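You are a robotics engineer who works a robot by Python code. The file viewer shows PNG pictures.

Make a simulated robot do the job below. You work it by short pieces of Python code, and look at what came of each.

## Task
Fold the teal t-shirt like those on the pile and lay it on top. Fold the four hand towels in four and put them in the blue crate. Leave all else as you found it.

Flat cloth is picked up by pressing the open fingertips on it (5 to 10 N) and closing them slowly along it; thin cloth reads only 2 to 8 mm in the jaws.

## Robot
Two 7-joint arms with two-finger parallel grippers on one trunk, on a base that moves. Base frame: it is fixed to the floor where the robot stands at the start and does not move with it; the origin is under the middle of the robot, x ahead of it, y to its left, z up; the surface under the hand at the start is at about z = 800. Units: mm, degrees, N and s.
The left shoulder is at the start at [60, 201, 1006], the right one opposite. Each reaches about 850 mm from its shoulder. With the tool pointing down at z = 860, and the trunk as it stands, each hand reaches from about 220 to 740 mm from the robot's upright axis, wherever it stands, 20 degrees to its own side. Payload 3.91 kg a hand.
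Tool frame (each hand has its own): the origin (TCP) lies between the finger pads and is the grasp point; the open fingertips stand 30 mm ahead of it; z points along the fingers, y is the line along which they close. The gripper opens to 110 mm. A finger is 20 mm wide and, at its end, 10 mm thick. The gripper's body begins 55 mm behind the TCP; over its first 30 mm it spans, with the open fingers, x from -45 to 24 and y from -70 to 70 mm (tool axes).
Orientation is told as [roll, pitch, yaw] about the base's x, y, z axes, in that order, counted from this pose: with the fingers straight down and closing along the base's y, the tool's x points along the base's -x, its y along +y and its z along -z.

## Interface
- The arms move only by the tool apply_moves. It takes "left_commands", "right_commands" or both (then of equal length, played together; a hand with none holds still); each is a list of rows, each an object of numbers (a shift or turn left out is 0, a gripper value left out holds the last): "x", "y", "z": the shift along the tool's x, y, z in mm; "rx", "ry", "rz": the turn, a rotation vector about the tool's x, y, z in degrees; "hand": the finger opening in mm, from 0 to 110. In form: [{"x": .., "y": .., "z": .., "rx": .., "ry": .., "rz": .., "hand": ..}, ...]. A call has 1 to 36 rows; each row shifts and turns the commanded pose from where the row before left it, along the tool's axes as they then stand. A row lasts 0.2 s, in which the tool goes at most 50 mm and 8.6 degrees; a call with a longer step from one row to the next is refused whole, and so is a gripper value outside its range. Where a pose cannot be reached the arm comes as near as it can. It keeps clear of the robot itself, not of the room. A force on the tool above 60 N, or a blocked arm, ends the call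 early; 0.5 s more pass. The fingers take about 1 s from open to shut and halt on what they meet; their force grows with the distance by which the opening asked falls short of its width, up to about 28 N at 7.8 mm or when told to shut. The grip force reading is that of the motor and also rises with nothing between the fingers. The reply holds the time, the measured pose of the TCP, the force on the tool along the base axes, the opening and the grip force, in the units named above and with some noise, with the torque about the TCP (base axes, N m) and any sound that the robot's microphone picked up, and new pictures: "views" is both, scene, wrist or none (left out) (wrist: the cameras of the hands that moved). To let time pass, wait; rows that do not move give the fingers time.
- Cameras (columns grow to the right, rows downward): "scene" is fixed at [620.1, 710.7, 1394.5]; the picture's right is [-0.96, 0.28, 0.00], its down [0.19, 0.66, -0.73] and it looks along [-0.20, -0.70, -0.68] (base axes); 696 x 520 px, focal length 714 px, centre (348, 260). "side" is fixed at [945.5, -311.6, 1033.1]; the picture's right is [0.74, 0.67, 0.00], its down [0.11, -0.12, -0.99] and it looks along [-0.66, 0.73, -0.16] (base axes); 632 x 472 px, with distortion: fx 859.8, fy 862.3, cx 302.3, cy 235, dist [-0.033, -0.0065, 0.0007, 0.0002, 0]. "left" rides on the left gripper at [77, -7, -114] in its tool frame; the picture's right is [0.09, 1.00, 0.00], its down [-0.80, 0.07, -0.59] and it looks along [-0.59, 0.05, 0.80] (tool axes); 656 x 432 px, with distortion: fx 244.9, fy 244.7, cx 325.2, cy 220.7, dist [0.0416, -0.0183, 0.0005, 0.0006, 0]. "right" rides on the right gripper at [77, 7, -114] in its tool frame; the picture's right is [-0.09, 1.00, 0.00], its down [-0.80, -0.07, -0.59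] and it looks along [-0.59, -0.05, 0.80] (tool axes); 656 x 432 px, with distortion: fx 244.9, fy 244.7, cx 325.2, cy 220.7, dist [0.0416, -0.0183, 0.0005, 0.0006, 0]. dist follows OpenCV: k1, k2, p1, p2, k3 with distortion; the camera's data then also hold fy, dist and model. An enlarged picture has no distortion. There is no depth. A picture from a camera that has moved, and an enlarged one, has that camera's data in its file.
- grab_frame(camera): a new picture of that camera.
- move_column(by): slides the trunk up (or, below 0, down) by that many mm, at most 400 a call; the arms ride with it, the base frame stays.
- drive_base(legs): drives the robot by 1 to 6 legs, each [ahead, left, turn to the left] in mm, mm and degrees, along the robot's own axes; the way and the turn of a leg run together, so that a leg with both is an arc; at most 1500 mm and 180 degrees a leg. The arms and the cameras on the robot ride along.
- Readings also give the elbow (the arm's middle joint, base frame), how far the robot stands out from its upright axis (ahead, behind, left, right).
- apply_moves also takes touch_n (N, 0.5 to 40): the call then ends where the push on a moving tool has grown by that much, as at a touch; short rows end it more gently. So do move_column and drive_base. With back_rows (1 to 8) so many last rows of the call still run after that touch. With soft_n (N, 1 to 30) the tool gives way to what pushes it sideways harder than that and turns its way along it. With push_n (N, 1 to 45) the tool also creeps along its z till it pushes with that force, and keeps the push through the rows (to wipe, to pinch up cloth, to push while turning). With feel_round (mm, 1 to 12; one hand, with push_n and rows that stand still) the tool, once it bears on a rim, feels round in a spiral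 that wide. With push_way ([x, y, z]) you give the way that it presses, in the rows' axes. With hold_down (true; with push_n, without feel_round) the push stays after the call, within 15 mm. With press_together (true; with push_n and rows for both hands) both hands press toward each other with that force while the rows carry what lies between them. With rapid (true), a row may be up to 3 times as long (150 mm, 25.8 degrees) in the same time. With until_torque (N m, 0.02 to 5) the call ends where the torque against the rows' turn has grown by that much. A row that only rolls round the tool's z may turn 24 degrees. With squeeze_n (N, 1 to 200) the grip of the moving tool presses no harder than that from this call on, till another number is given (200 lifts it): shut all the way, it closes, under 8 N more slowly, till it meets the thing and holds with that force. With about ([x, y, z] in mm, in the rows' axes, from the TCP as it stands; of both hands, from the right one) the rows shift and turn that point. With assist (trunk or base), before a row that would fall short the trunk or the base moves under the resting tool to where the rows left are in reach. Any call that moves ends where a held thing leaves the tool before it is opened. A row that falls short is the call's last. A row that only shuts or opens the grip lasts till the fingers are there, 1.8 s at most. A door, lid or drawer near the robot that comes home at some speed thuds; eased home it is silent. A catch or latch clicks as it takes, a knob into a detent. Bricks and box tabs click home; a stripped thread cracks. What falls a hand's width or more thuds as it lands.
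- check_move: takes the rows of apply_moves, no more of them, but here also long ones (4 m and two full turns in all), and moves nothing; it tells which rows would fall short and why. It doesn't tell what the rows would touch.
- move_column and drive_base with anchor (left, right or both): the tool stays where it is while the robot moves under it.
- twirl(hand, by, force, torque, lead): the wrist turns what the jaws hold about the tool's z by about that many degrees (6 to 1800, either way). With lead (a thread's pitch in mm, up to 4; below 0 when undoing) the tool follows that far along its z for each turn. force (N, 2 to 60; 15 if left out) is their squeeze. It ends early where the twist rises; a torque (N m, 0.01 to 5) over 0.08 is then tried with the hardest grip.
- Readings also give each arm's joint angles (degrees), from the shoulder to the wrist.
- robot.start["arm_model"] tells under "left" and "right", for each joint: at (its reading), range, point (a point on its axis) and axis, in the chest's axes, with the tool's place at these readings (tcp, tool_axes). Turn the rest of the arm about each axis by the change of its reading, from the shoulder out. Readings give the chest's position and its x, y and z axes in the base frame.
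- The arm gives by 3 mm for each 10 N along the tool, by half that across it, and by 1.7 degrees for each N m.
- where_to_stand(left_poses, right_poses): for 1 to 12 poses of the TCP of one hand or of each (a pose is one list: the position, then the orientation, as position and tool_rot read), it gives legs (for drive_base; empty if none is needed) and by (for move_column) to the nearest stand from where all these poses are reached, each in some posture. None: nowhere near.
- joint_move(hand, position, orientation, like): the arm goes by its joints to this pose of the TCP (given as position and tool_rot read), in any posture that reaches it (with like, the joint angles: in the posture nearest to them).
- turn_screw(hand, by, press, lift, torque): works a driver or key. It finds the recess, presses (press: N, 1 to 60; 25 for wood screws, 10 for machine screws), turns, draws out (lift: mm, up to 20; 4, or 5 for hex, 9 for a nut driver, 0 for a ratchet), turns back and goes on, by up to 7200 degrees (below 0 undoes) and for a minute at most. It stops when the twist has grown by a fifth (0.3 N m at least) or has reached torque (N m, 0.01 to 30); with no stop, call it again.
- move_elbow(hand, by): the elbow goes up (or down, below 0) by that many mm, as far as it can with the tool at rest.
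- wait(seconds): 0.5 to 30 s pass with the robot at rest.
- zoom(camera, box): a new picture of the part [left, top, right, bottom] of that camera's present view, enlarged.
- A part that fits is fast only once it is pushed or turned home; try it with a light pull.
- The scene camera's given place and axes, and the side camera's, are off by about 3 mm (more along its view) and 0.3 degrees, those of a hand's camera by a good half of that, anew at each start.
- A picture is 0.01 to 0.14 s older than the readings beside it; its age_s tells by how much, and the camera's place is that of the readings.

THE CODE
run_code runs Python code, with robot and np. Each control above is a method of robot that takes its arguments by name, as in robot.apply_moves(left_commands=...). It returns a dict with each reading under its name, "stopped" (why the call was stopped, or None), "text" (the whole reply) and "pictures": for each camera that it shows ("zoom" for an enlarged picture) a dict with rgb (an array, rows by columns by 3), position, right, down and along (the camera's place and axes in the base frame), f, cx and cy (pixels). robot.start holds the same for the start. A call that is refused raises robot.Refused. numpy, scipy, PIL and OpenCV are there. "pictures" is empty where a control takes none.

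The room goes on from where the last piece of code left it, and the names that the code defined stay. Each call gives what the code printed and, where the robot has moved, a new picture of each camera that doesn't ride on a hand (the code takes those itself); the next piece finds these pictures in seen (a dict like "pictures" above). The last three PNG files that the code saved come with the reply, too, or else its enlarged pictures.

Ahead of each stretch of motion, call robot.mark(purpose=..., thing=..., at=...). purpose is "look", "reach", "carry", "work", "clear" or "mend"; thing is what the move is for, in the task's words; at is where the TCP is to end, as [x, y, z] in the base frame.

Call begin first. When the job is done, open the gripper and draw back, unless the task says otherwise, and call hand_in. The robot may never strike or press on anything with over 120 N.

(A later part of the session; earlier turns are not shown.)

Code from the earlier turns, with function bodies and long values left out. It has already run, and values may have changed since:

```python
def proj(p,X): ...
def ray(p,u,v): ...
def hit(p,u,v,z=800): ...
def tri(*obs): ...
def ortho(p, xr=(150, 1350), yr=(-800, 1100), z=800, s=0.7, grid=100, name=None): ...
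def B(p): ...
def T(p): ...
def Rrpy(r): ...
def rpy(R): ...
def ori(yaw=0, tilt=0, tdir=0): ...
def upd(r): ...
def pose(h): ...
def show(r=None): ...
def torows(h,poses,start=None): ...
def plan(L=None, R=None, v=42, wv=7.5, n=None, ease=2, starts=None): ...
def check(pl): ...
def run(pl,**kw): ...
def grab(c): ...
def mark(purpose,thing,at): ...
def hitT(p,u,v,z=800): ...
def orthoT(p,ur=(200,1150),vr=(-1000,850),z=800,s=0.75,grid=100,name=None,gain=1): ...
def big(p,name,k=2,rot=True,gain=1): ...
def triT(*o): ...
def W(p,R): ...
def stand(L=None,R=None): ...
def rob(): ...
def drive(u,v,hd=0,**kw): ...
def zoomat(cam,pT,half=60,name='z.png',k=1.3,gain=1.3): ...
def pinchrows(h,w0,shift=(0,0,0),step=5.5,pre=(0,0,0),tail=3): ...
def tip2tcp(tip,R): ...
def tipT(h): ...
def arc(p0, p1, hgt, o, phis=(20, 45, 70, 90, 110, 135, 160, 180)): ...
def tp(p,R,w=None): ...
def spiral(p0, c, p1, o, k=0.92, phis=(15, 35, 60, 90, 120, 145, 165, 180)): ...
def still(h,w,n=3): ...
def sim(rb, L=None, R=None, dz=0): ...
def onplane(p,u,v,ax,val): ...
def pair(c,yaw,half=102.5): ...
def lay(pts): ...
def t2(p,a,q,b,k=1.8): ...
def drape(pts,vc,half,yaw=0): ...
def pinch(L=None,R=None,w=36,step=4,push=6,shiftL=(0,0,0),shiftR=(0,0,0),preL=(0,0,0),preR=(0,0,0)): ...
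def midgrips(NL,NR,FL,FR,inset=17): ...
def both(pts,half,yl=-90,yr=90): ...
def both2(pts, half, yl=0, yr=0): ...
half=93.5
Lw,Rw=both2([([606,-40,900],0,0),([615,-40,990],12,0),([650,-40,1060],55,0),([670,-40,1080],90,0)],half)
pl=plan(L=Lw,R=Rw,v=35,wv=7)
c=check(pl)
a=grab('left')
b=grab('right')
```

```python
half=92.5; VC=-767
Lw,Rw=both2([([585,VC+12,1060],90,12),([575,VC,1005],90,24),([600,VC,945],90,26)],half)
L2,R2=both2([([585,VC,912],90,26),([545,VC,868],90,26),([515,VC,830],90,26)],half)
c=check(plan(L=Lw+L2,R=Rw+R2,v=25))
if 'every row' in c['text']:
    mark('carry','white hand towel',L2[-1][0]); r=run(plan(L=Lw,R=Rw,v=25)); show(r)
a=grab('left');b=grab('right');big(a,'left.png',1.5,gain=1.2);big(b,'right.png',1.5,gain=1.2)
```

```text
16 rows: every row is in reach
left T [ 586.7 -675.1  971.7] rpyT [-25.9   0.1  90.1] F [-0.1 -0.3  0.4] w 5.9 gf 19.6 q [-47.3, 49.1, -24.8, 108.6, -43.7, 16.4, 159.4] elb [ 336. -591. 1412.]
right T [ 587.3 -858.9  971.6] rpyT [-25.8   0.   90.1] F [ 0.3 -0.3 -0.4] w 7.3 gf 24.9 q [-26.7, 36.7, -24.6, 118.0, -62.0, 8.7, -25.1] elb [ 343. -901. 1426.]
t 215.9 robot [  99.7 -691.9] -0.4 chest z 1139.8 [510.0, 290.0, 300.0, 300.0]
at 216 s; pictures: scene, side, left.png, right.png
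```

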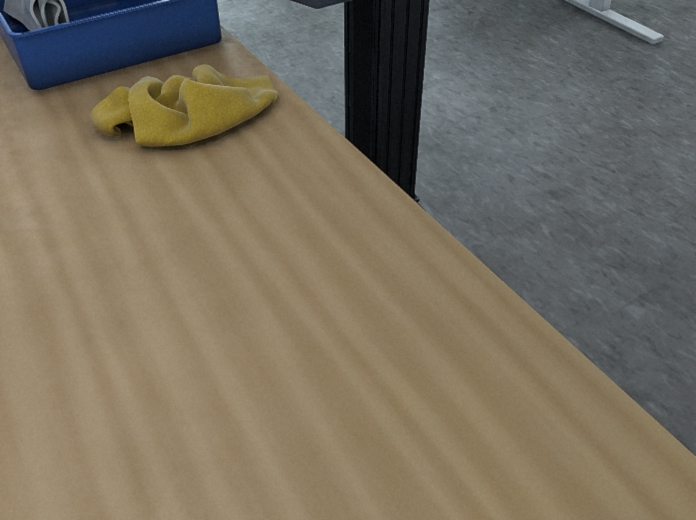

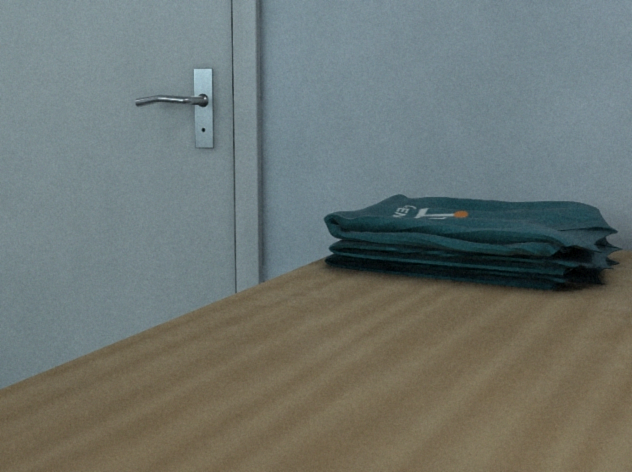

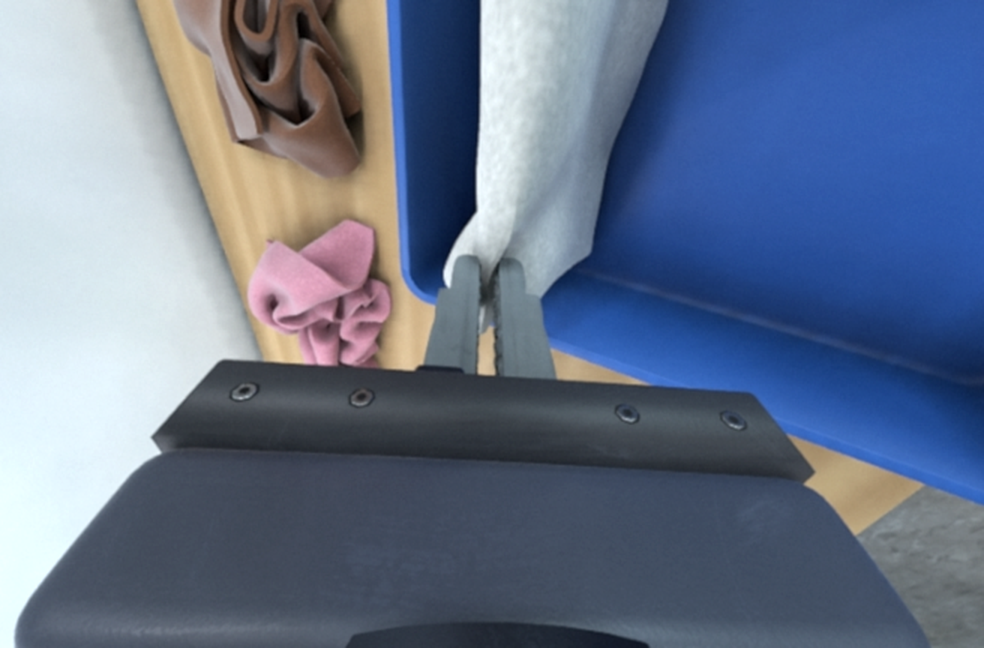

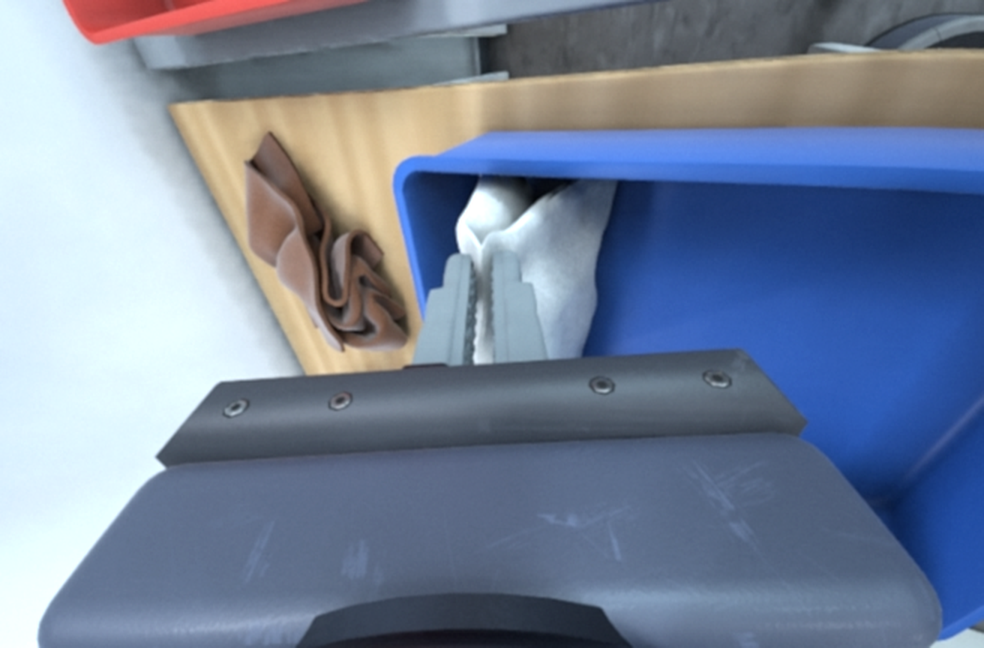

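```python
for p,uv in[(a,(590,255)),(a,(610,160)),(a,(668,0)),(b,(615,182)),(b,(597,290)),(b,(583,355)),(b,(480,177))]: print(hitT(p,uv[0]/1.5,uv[1]/1.5,815).round())
zoomat('scene',[610,-650,900],60,'z3.png',gain=1.6);
```

```text
[ 576. -643.  815.]
[ 580. -707.  815.]
[ 573. -782.  815.]
[ 572. -864.  815.]
[ 576. -784.  815.]
[ 582. -716.  815.]
[ 669. -865.  815.]
at 216 s; pictures: z3.png
```

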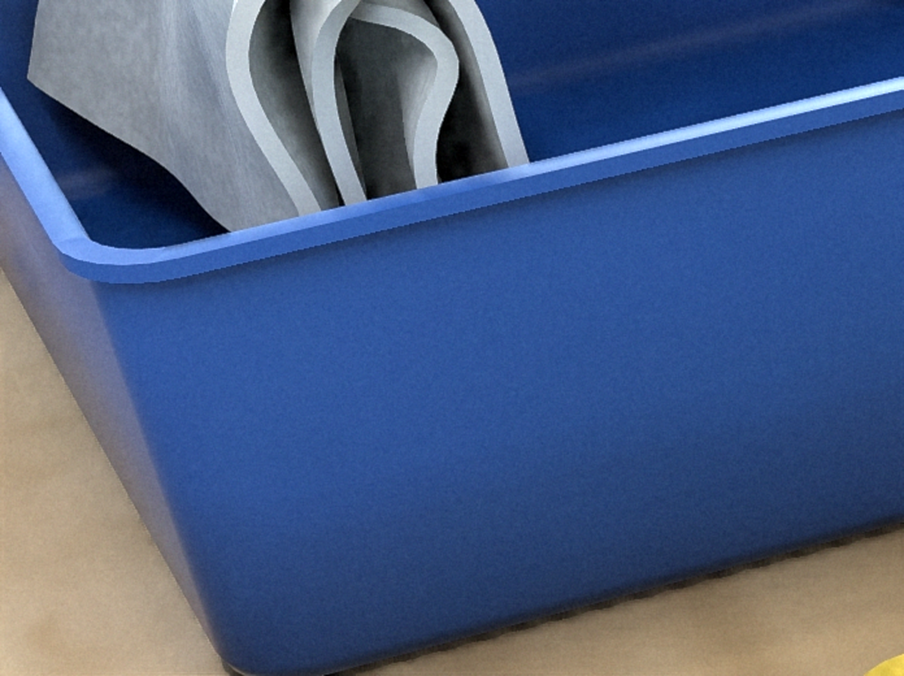

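```python
L2,R2=both2([([655,VC,945],90,24),([640,VC,931],90,22),([603,VC,918],90,22),([562,VC,882],90,22),([528,VC,832],90,22)],half)
pl=plan(L=L2,R=R2,v=18);c=check(pl)
if 'every row' in c['text']:
    r=run(pl,touch_n=10); show(r)
a=grab('left');b=grab('right');big(a,'left.png',1.5,gain=1.2);big(b,'right.png',1.5,gain=1.2)
```

```text
15 rows: every row is in reach
left T [ 517.3 -674.   860.9] rpyT [-22.1  -0.2  89.9] F [ 0.1 -1.2  0.7] w 5.9 gf 20.3 q [-57.1, 68.8, -33.7, 116.7, -18.5, -5.0, 148.8] elb [ 334. -698. 1345.]
right T [ 516.9 -859.4  859.5] rpyT [-22.1  -0.1  90. ] F [ 0.2  0.6 -0.1] w 7.3 gf 24.9 q [-34.2, 59.9, -37.7, 126.9, -22.4, -19.5, -53.8] elb [ 405. -798. 1354.]
t 226.9 robot [  99.7 -691.9] -0.4 chest z 1138.6 [450.0, 290.0, 300.0, 300.0]
at 227 s; pictures: scene, side, left.png, right.png
```

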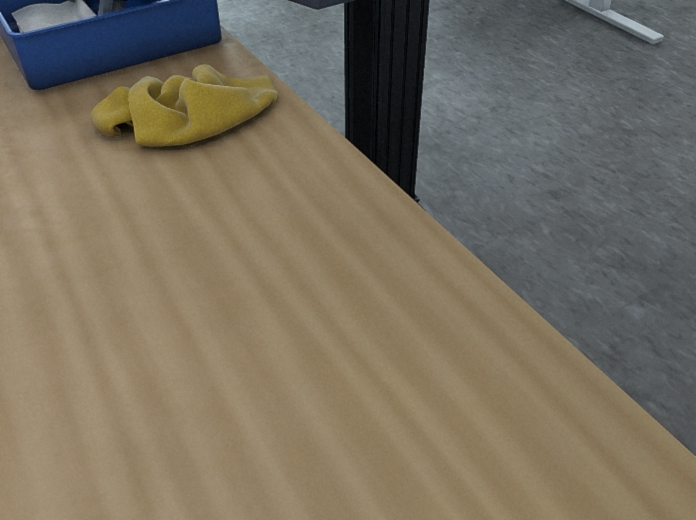

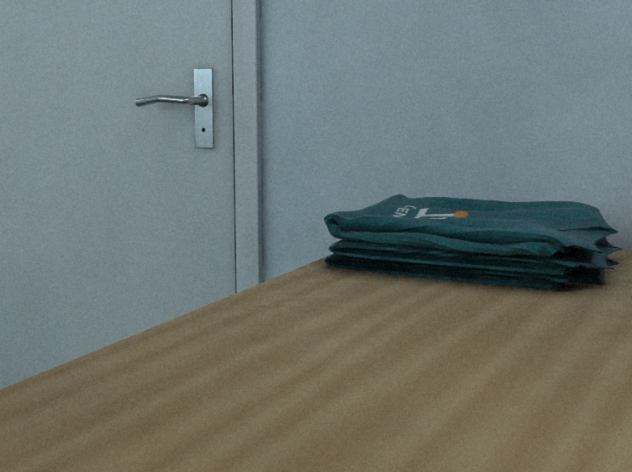

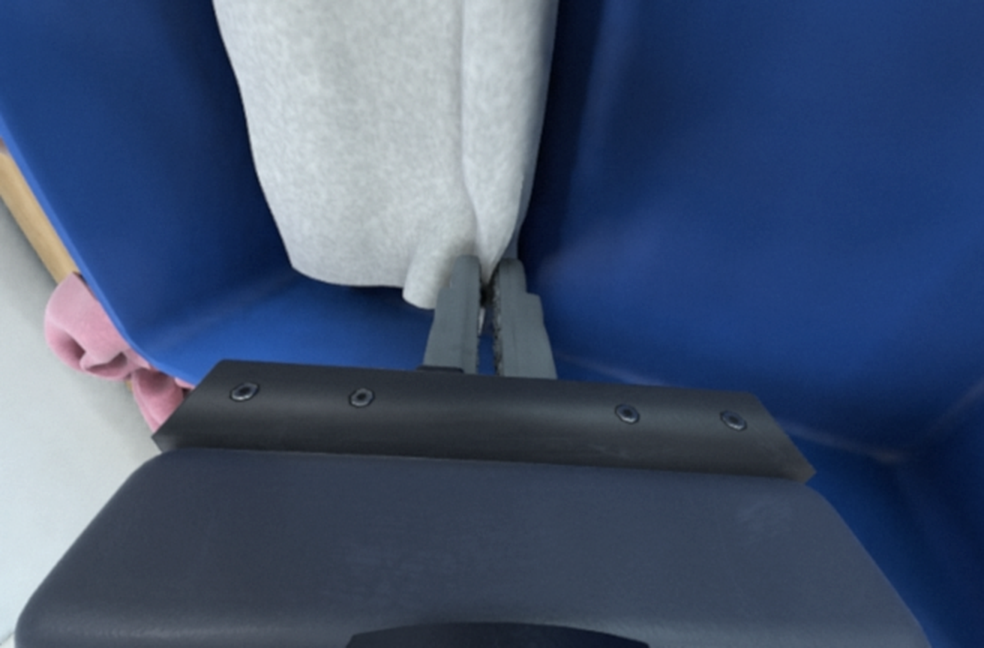

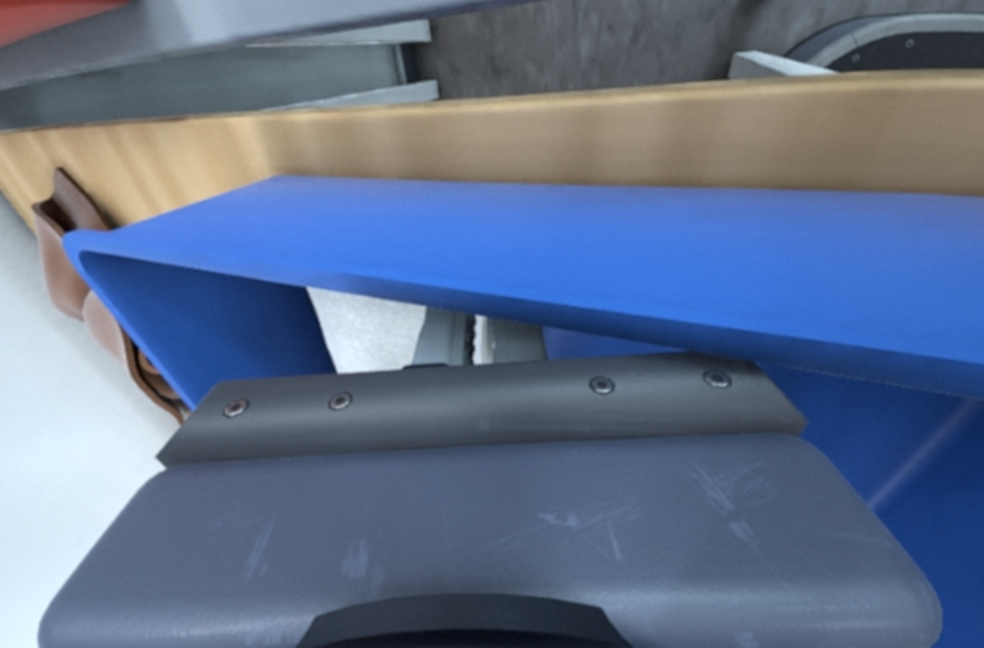

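```python
mark('clear','white hand towel',[520,-675,1080])
L2,R2=both2([([522,VC,832],90,22)],half);L2=[L2[0][:2]+(28,)];R2=[R2[0][:2]+(28,)]
p0=plan(L=L2,R=R2,n=2); r=run({h:x+[dict(x=0.)] for h,x in p0.items()})
L2,R2=both2([([510,VC,870],90,18),([515,VC,950],90,8)],half)
pl=plan(L=L2+[([600,-560,1080],ori(20,10,20))],R=R2+[([620,-800,1080],ori(20,10,20))],wv=8);c=check(pl)
if 'every row' in c['text']: r=run(pl); show(r)
a=grab('left');b=grab('right');big(a,'left.png',1.5,gain=1.2);big(b,'right.png',1.5,gain=1.2);zoomat('scene',[590,-760,850],70,'z3.png',gain=1.6);
```

```text
14 rows: every row is in reach
left T [ 600.1 -557.6 1079.9] rpyT [-0.3 -9.7 20.1] F [-0.2 -0.   0.1] w 28.0 gf 0.1 q [-34.9, 32.0, -24.8, 96.3, -15.0, 51.2, 41.5] elb [ 309. -489. 1444.]
right T [ 619.6 -799.1 1079.7] rpyT [ -0.2 -10.   19.8] F [ 0.3 -0.5 -0.4] w 28.3 gf 0.0 q [-37.5, 36.0, -29.7, 91.8, -1.9, 50.2, -6.8] elb [ 320. -874. 1438.]
t 231.7 robot [  99.7 -691.9] -0.4 chest z 1139.1 [560.0, 290.0, 300.0, 300.0]
at 232 s; pictures: scene, side, left.png, right.png, z3.png
```

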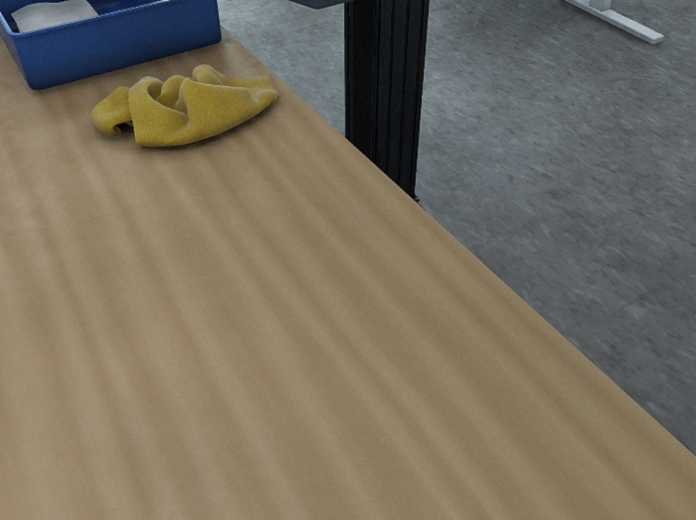

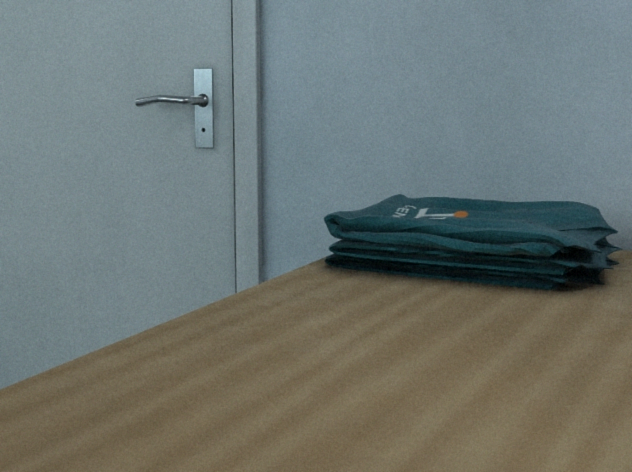

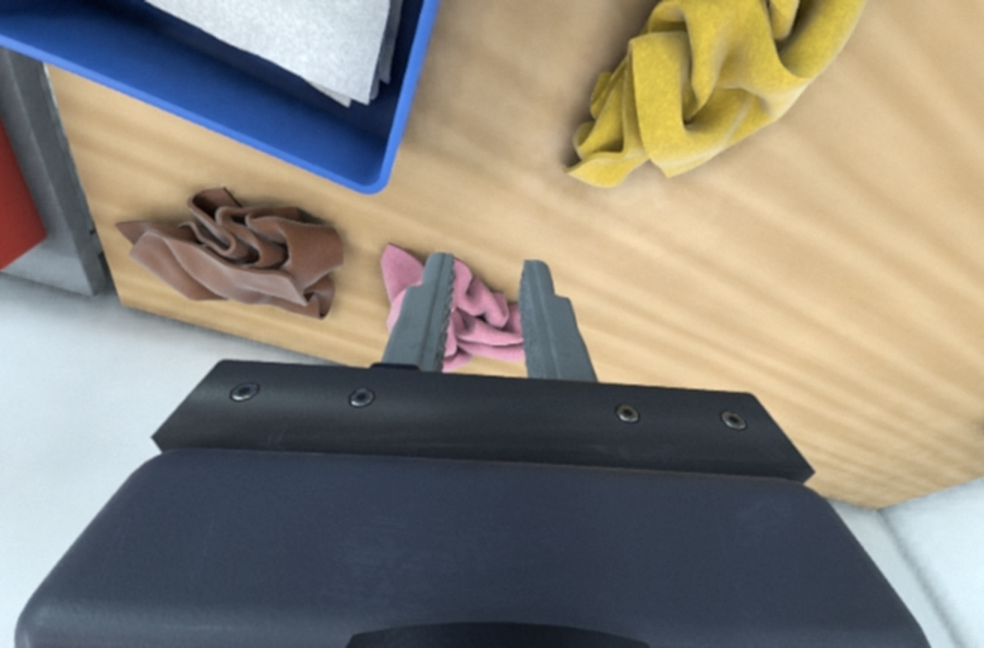

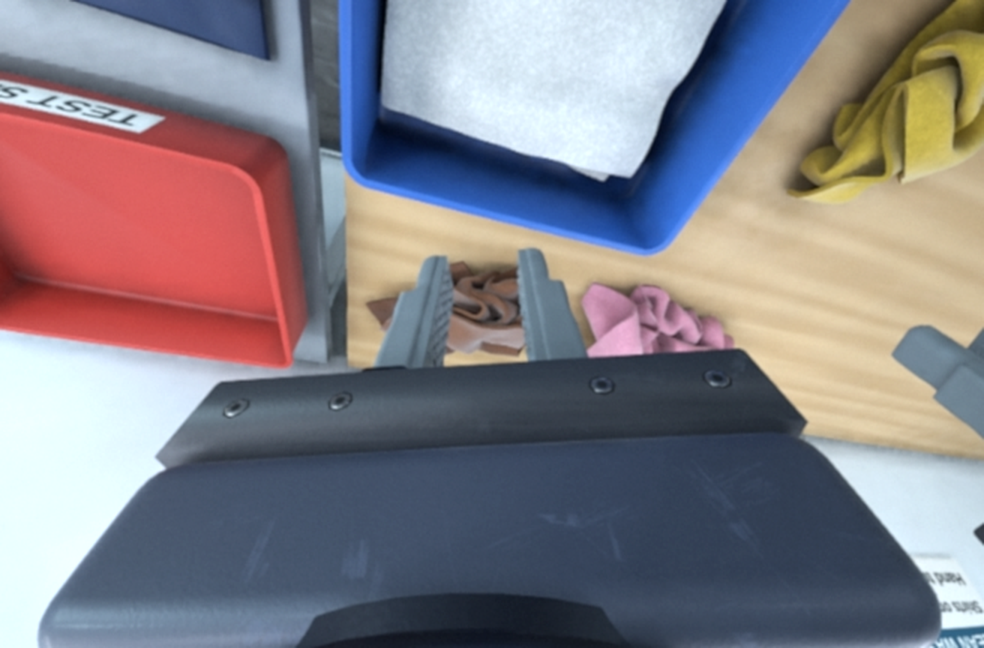

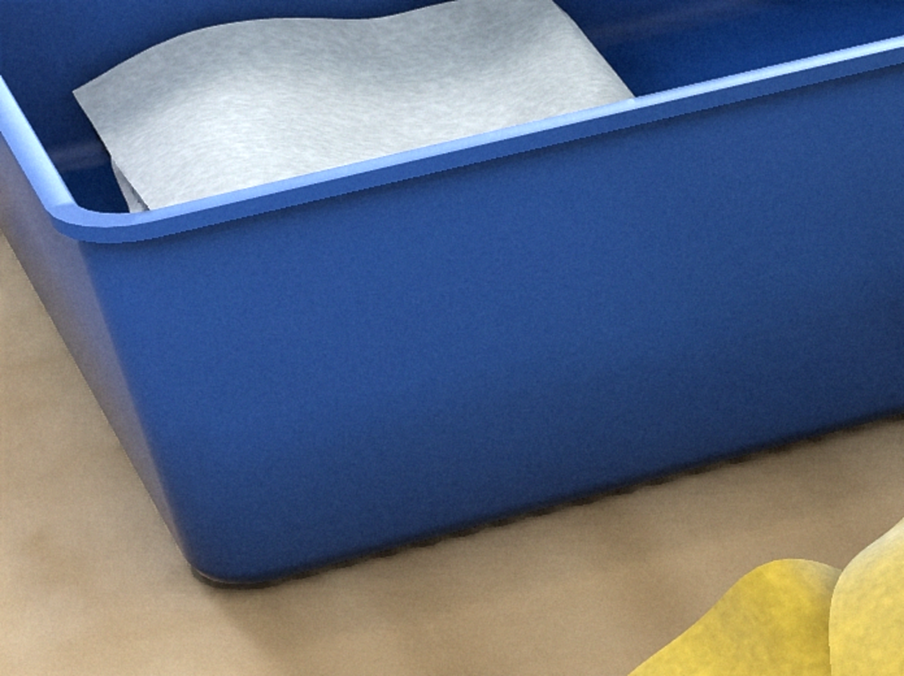

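```python
zl=zoomat('left',[620,-700,820],100,'z1.png',k=1.6,gain=1.3);zr=zoomat('right',[620,-770,820],140,'z2.png',k=1.6,gain=1.2)
zs=zoomat('scene',[590,-800,850],55,'z3.png',k=1.4,gain=1.8)
```

```text
at 232 s; pictures: z1.png, z2.png, z3.png
```

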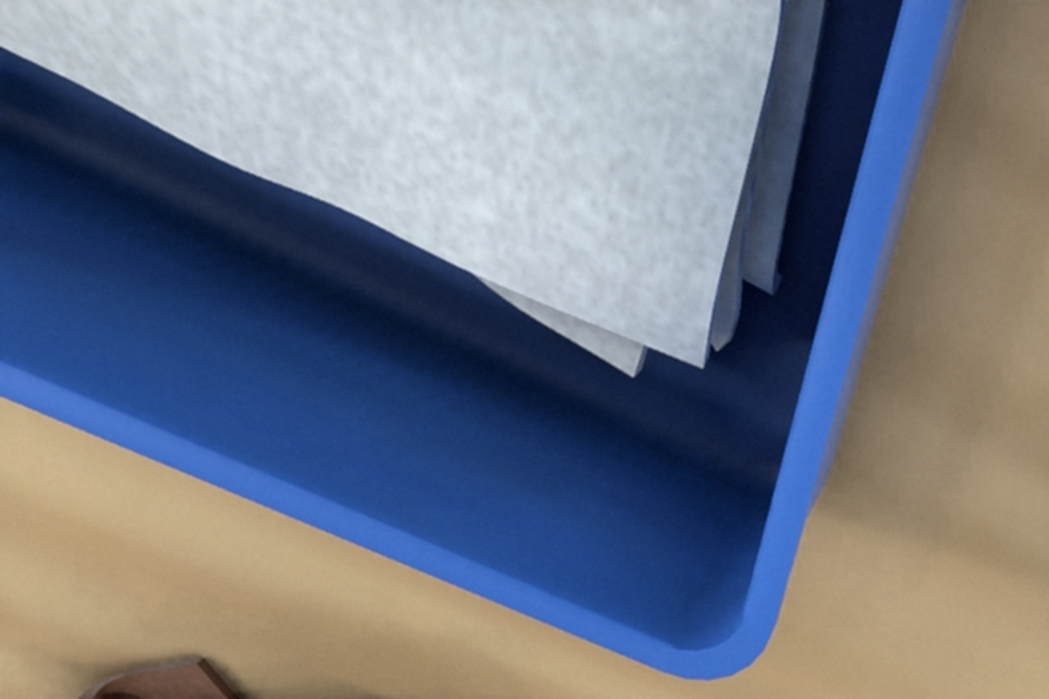

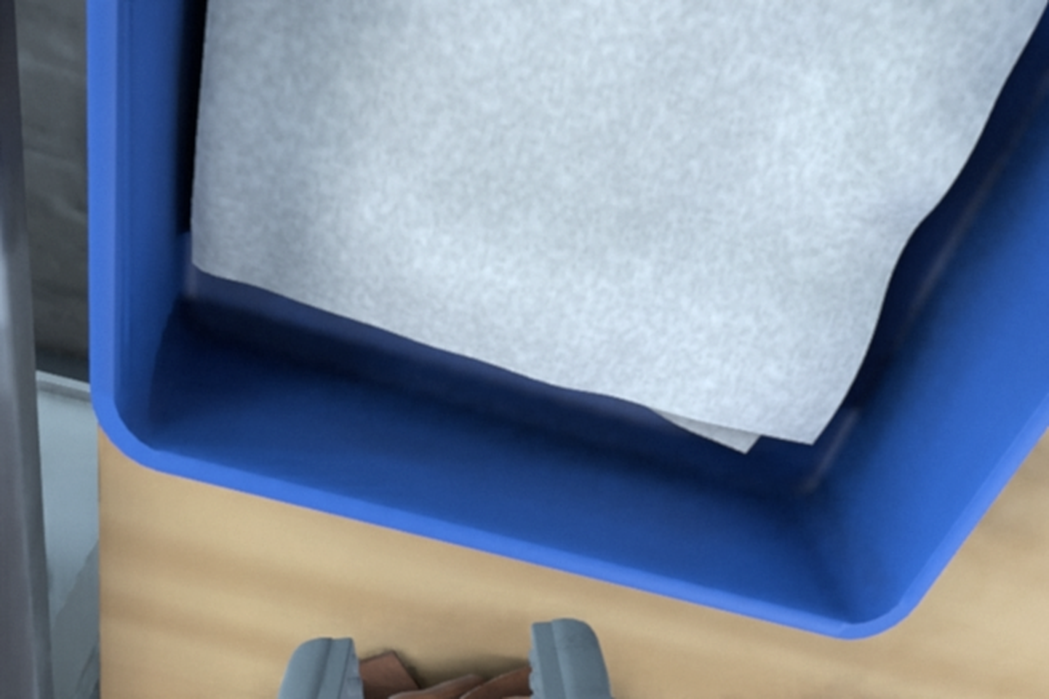

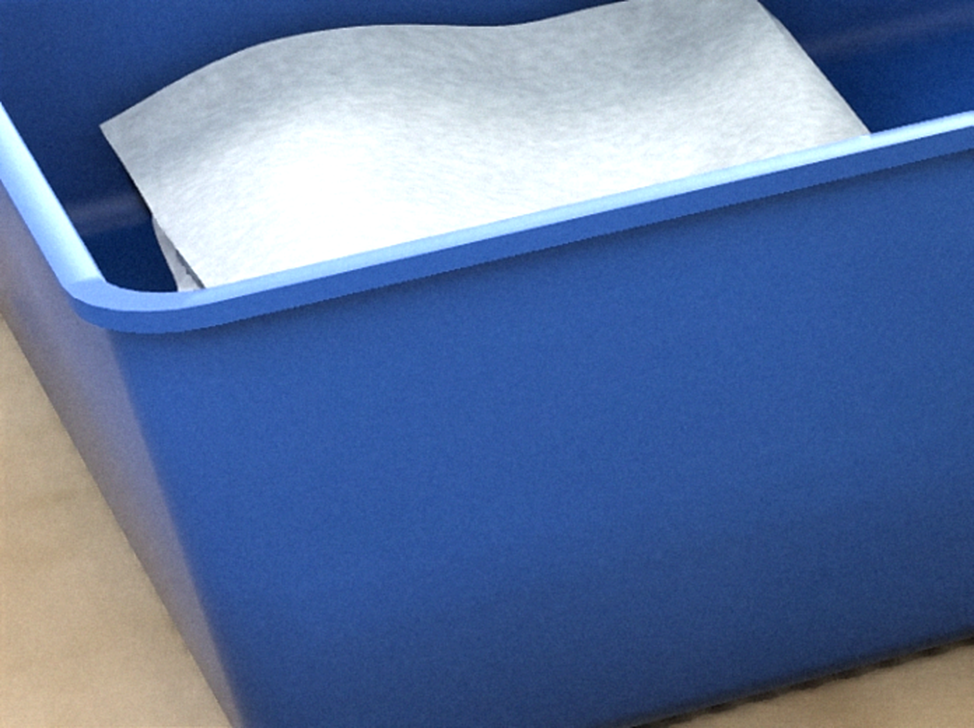

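```python
print('top right corner',triT((zr,195/1.6,268/1.6),(zs,102/1.4,125/1.4)))
print('top left corner',triT((zr,812/1.6,443/1.6),(zl,705/1.6,367/1.6)),'2nd',triT((zr,747/1.6,452/1.6),(zl,634/1.6,377/1.6)))
print([hitT(zl,x/1.6,y/1.6,808).round() for x,y in[(718,350),(773,293)]])
for x,y in[(200,60),(290,28),(400,25),(520,24),(630,0)]: print(onplane(zs,x/1.4,y/1.4,1,-876))
print([hitT(zs,x/1.4,y/1.4,825).round() for x,y in[(760,0),(868,130),(155,225),(190,285)]])
z1=zoomat('left',[890,-780,820],85,'z1.png',k=1.7,gain=1.5);z2=zoomat('right',[890,-780,820],85,'z2.png',k=1.7,gain=1.4);z3=zoomat('left',[500,-420,820],130,'z3.png',k=1.7,gain=1.2)
```

```text
top right corner (array([ 644.9, -881.3,  828.7]), array([3.1, 3.1]))
top left corner (array([ 640.2, -652.7,  835.1]), array([0.1, 0.1])) 2nd (array([ 653.8, -669.8,  823.9]), array([0.2, 0.2]))
[array([ 645., -655.,  808.]), array([ 627., -645.,  808.])]
[ 626. -876.  841.]
[ 607. -876.  843.]
[ 586. -876.  839.]
[ 562. -876.  834.]
[ 539. -876.  834.]
[array([ 511., -884.,  825.]), array([ 511., -807.,  825.]), array([ 648., -839.,  825.]), array([ 649., -808.,  825.])]
at 232 s; pictures: z1.png, z2.png, z3.png
```

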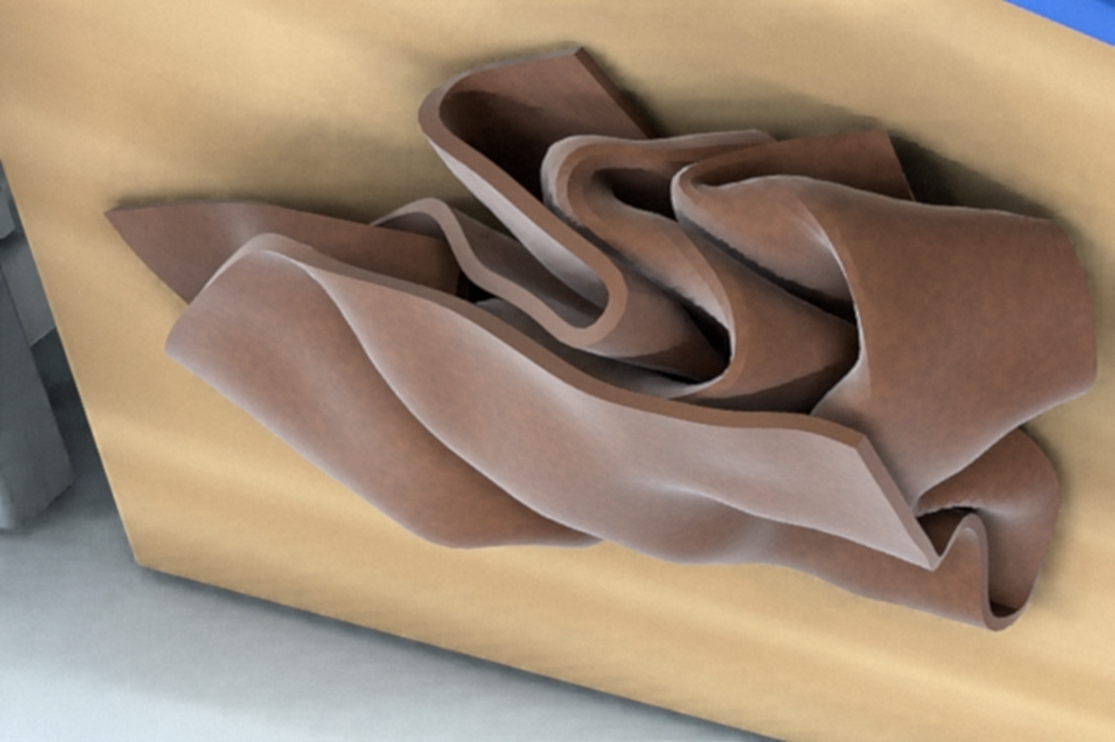

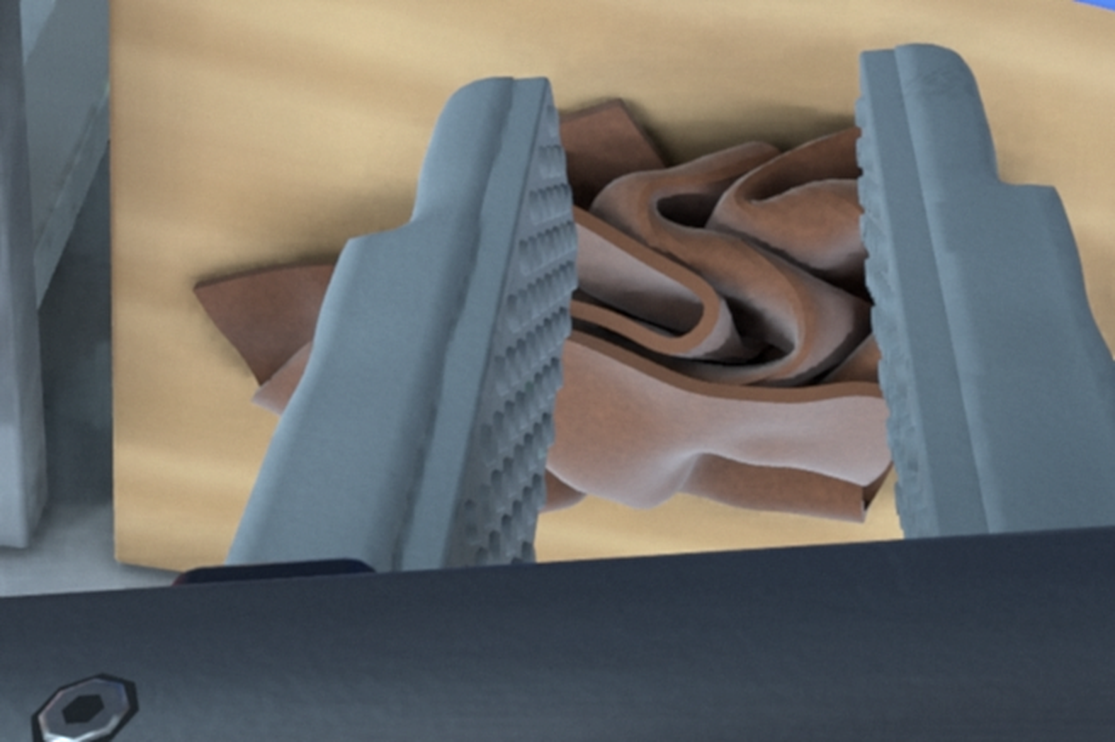

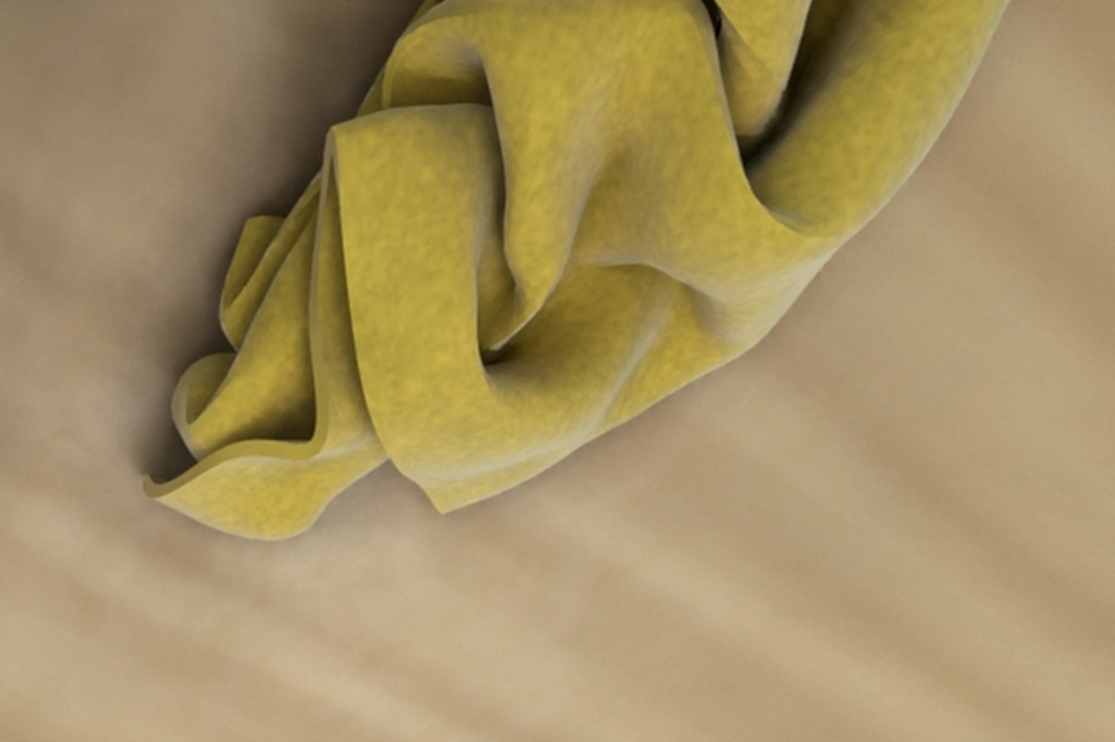

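```python
k=1.7
print('C2',t2(z1,(107,212),z2,(195,288),k)); print('C3',t2(z1,(580,47),z2,(620,99),k)); print('U',t2(z1,(168,345),z2,(253,401),k))
print('C1',t2(z1,(862,438),z2,(885,392),k),'edge mid',t2(z1,(610,400),z2,(700,392),k),'bend',t2(z1,(590,340),z2,(680,350),k))
print('kink',t2(z1,(935,568),z2,(878,482),k),t2(z1,(995,630),z2,(864,520),k))
for uv in[(862,438),(610,400),(440,300),(270,240)]: print([hitT(z1,uv[0]/k,uv[1]/k,z).round() for z in(840,860,880)])
```

```text
C2 (array([ 898.7, -894.3,  803.2]), array([1.1, 1.1]))
C3 (array([ 796.9, -780.6,  800.6]), array([0.5, 0.5]))
U (array([ 917.6, -871.1,  826.7]), array([0.7, 0.7]))
C1 (array([ 836.3, -692.6,  858. ]), array([0.4, 0.4])) edge mid (array([ 842.1, -745.8,  865.9]), array([0.9, 0.9])) bend (array([ 833.9, -753.5,  858.2]), array([0.2, 0.2]))
kink (array([ 891., -675.,  843.]), array([0.8, 0.8])) (array([ 940.3, -661.4,  816.5]), array([0.8, 0.8]))
[array([ 855., -698.,  840.]), array([ 835., -692.,  860.]), array([ 815., -686.,  880.])]
[array([ 871., -758.,  840.]), array([ 850., -749.,  860.]), array([ 829., -739.,  880.])]
[array([ 855., -796.,  840.]), array([ 835., -784.,  860.]), array([ 815., -772.,  880.])]
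[array([ 854., -832.,  840.]), array([ 834., -818.,  860.]), array([ 814., -804.,  880.])]
at 232 s; pictures: none, as the robot has not moved
```

```python
oL=ori(-70,22,-20);oR=ori(70,40,0)
check(plan(L=[tp([790,-720,980],oL),tp([805,-785,880],oL),tp([805,-785,806],oL)],R=[tp([860,-930,1000],oR)]))
check(plan(R=[tp([880,-880,950],oR),tp([888,-878,808],oR)]))
pl=plan(L=[tp([790,-700,980],oL,34)],R=[tp([875,-895,940],oR,34)],wv=8.3);c=check(pl)
if 'every row' in c['text']:
    mark('reach','brown hand towel',[865,-880,835]); r=run(pl); show(r)
z1=zoomat('left',[840,-790,820],140,'z1.png',k=1.7,gain=1.5);z2=zoomat('right',[870,-840,820],140,'z2.png',k=1.7,gain=1.4)
orthoT(z2,ur=(740,1000),vr=(-940,-640),s=3,grid=20,name='oR.png',z=804,gain=1.5);
```

```text
19 rows: every row is in reach
14 rows: every row is in reach
13 rows: every row is in reach
left T [ 779.8 -696.7 1006.4] rpyT [ 17.1 -14.1 -72.1] F [-0.1 -0.3 -0.1] w 33.9 gf 0.1 q [-17.5, 63.7, 3.5, 56.3, -28.5, 47.0, -37.7] elb [ 452. -526. 1311.]
right T [ 856.1 -894.7  962.7] rpyT [-38.1 -12.8  74.5] F [ 0.4 -0.6 -0.2] w 34.3 gf 0.1 q [-5.8, 63.0, -13.2, 61.4, -20.8, 16.9, -55.6] elb [ 462. -919. 1294.]
t 234.8 robot [  99.7 -691.9] -0.4 chest z 1139.1 [800.0, 290.0, 290.0, 300.0]
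at 235 s; pictures: scene, side, z1.png, z2.png, oR.png
```

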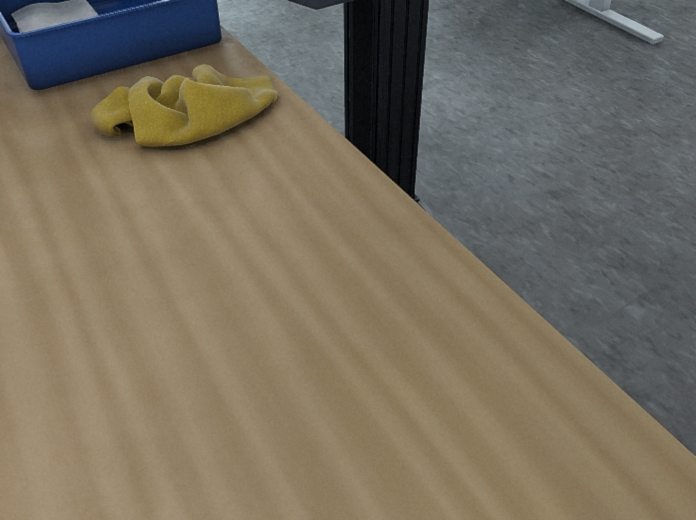

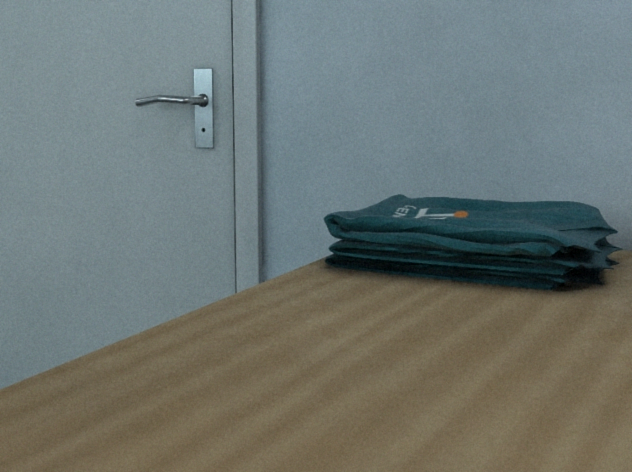

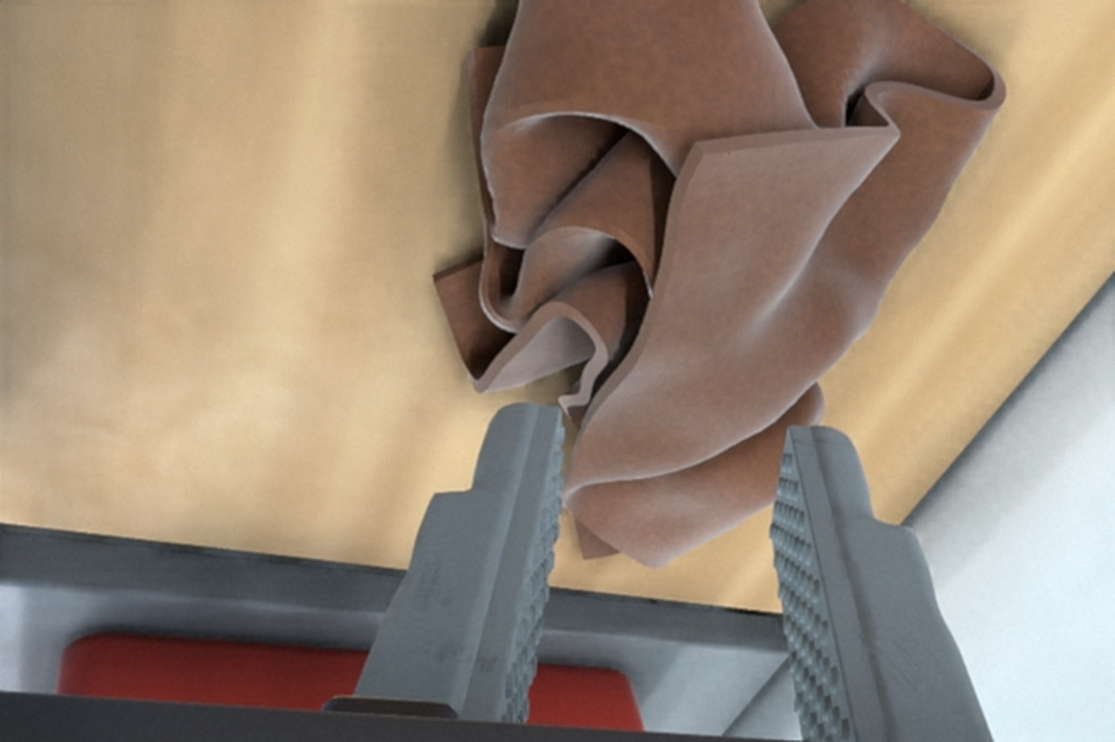

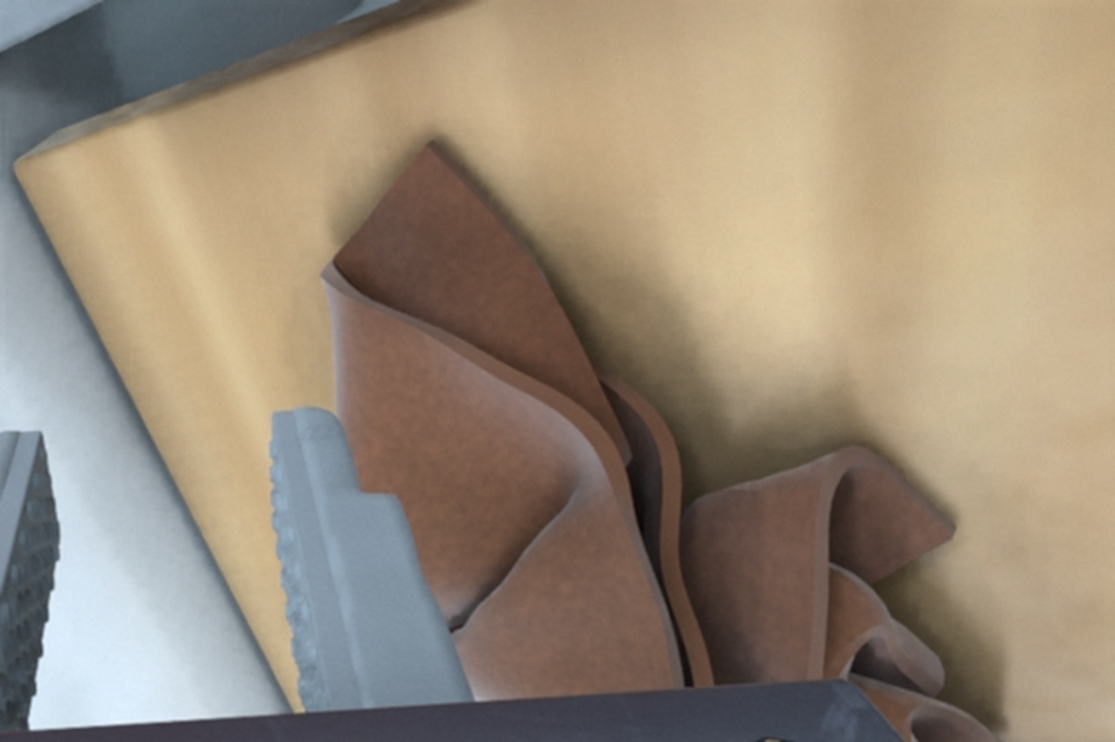

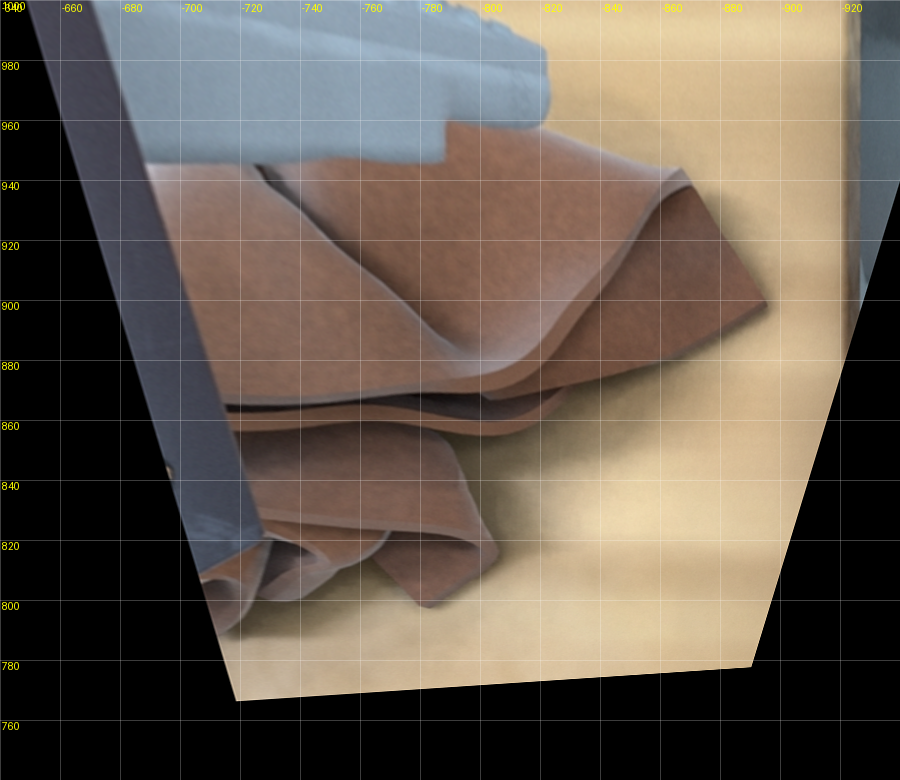

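```python
oR=ori(12,42,12)
pl=plan(L=[([700,-560,1060],ori(-20,10,0))],R=[tp([865,-885,860],oR,30),tp([902,-873,816],oR,30)],wv=8.3);c=check(pl)
if 'every row' in c['text']:
    mark('reach','brown hand towel',tp([906,-872,810],oR)[0]); r=run(pl); show(r)
z2=zoomat('right',tipT('right'),130,'z2.png',k=1.5,gain=1.4)
```

```text
11 rows: every row is in reach
left T [ 699.9 -560.5 1060.7] rpyT [  3.7  -9.2 -20.3] F [-0.  -0.1  0.2] w 33.9 gf 0.2 q [-17.6, 44.5, -9.0, 74.3, -18.6, 56.7, -0.6] elb [ 388. -476. 1390.]
right T [ 882.1 -877.   838. ] rpyT [ -0.1 -42.   12.1] F [-0.  -1.2 -0.2] w 30.4 gf 0.1 q [3.4, 81.6, -6.7, 44.8, 3.6, 12.1, -24.7] elb [ 496. -930. 1179.]
t 237.5 robot [  99.7 -691.9] -0.4 chest z 1139.1 [810.0, 290.0, 290.0, 300.0]
at 238 s; pictures: scene, side, z2.png
```

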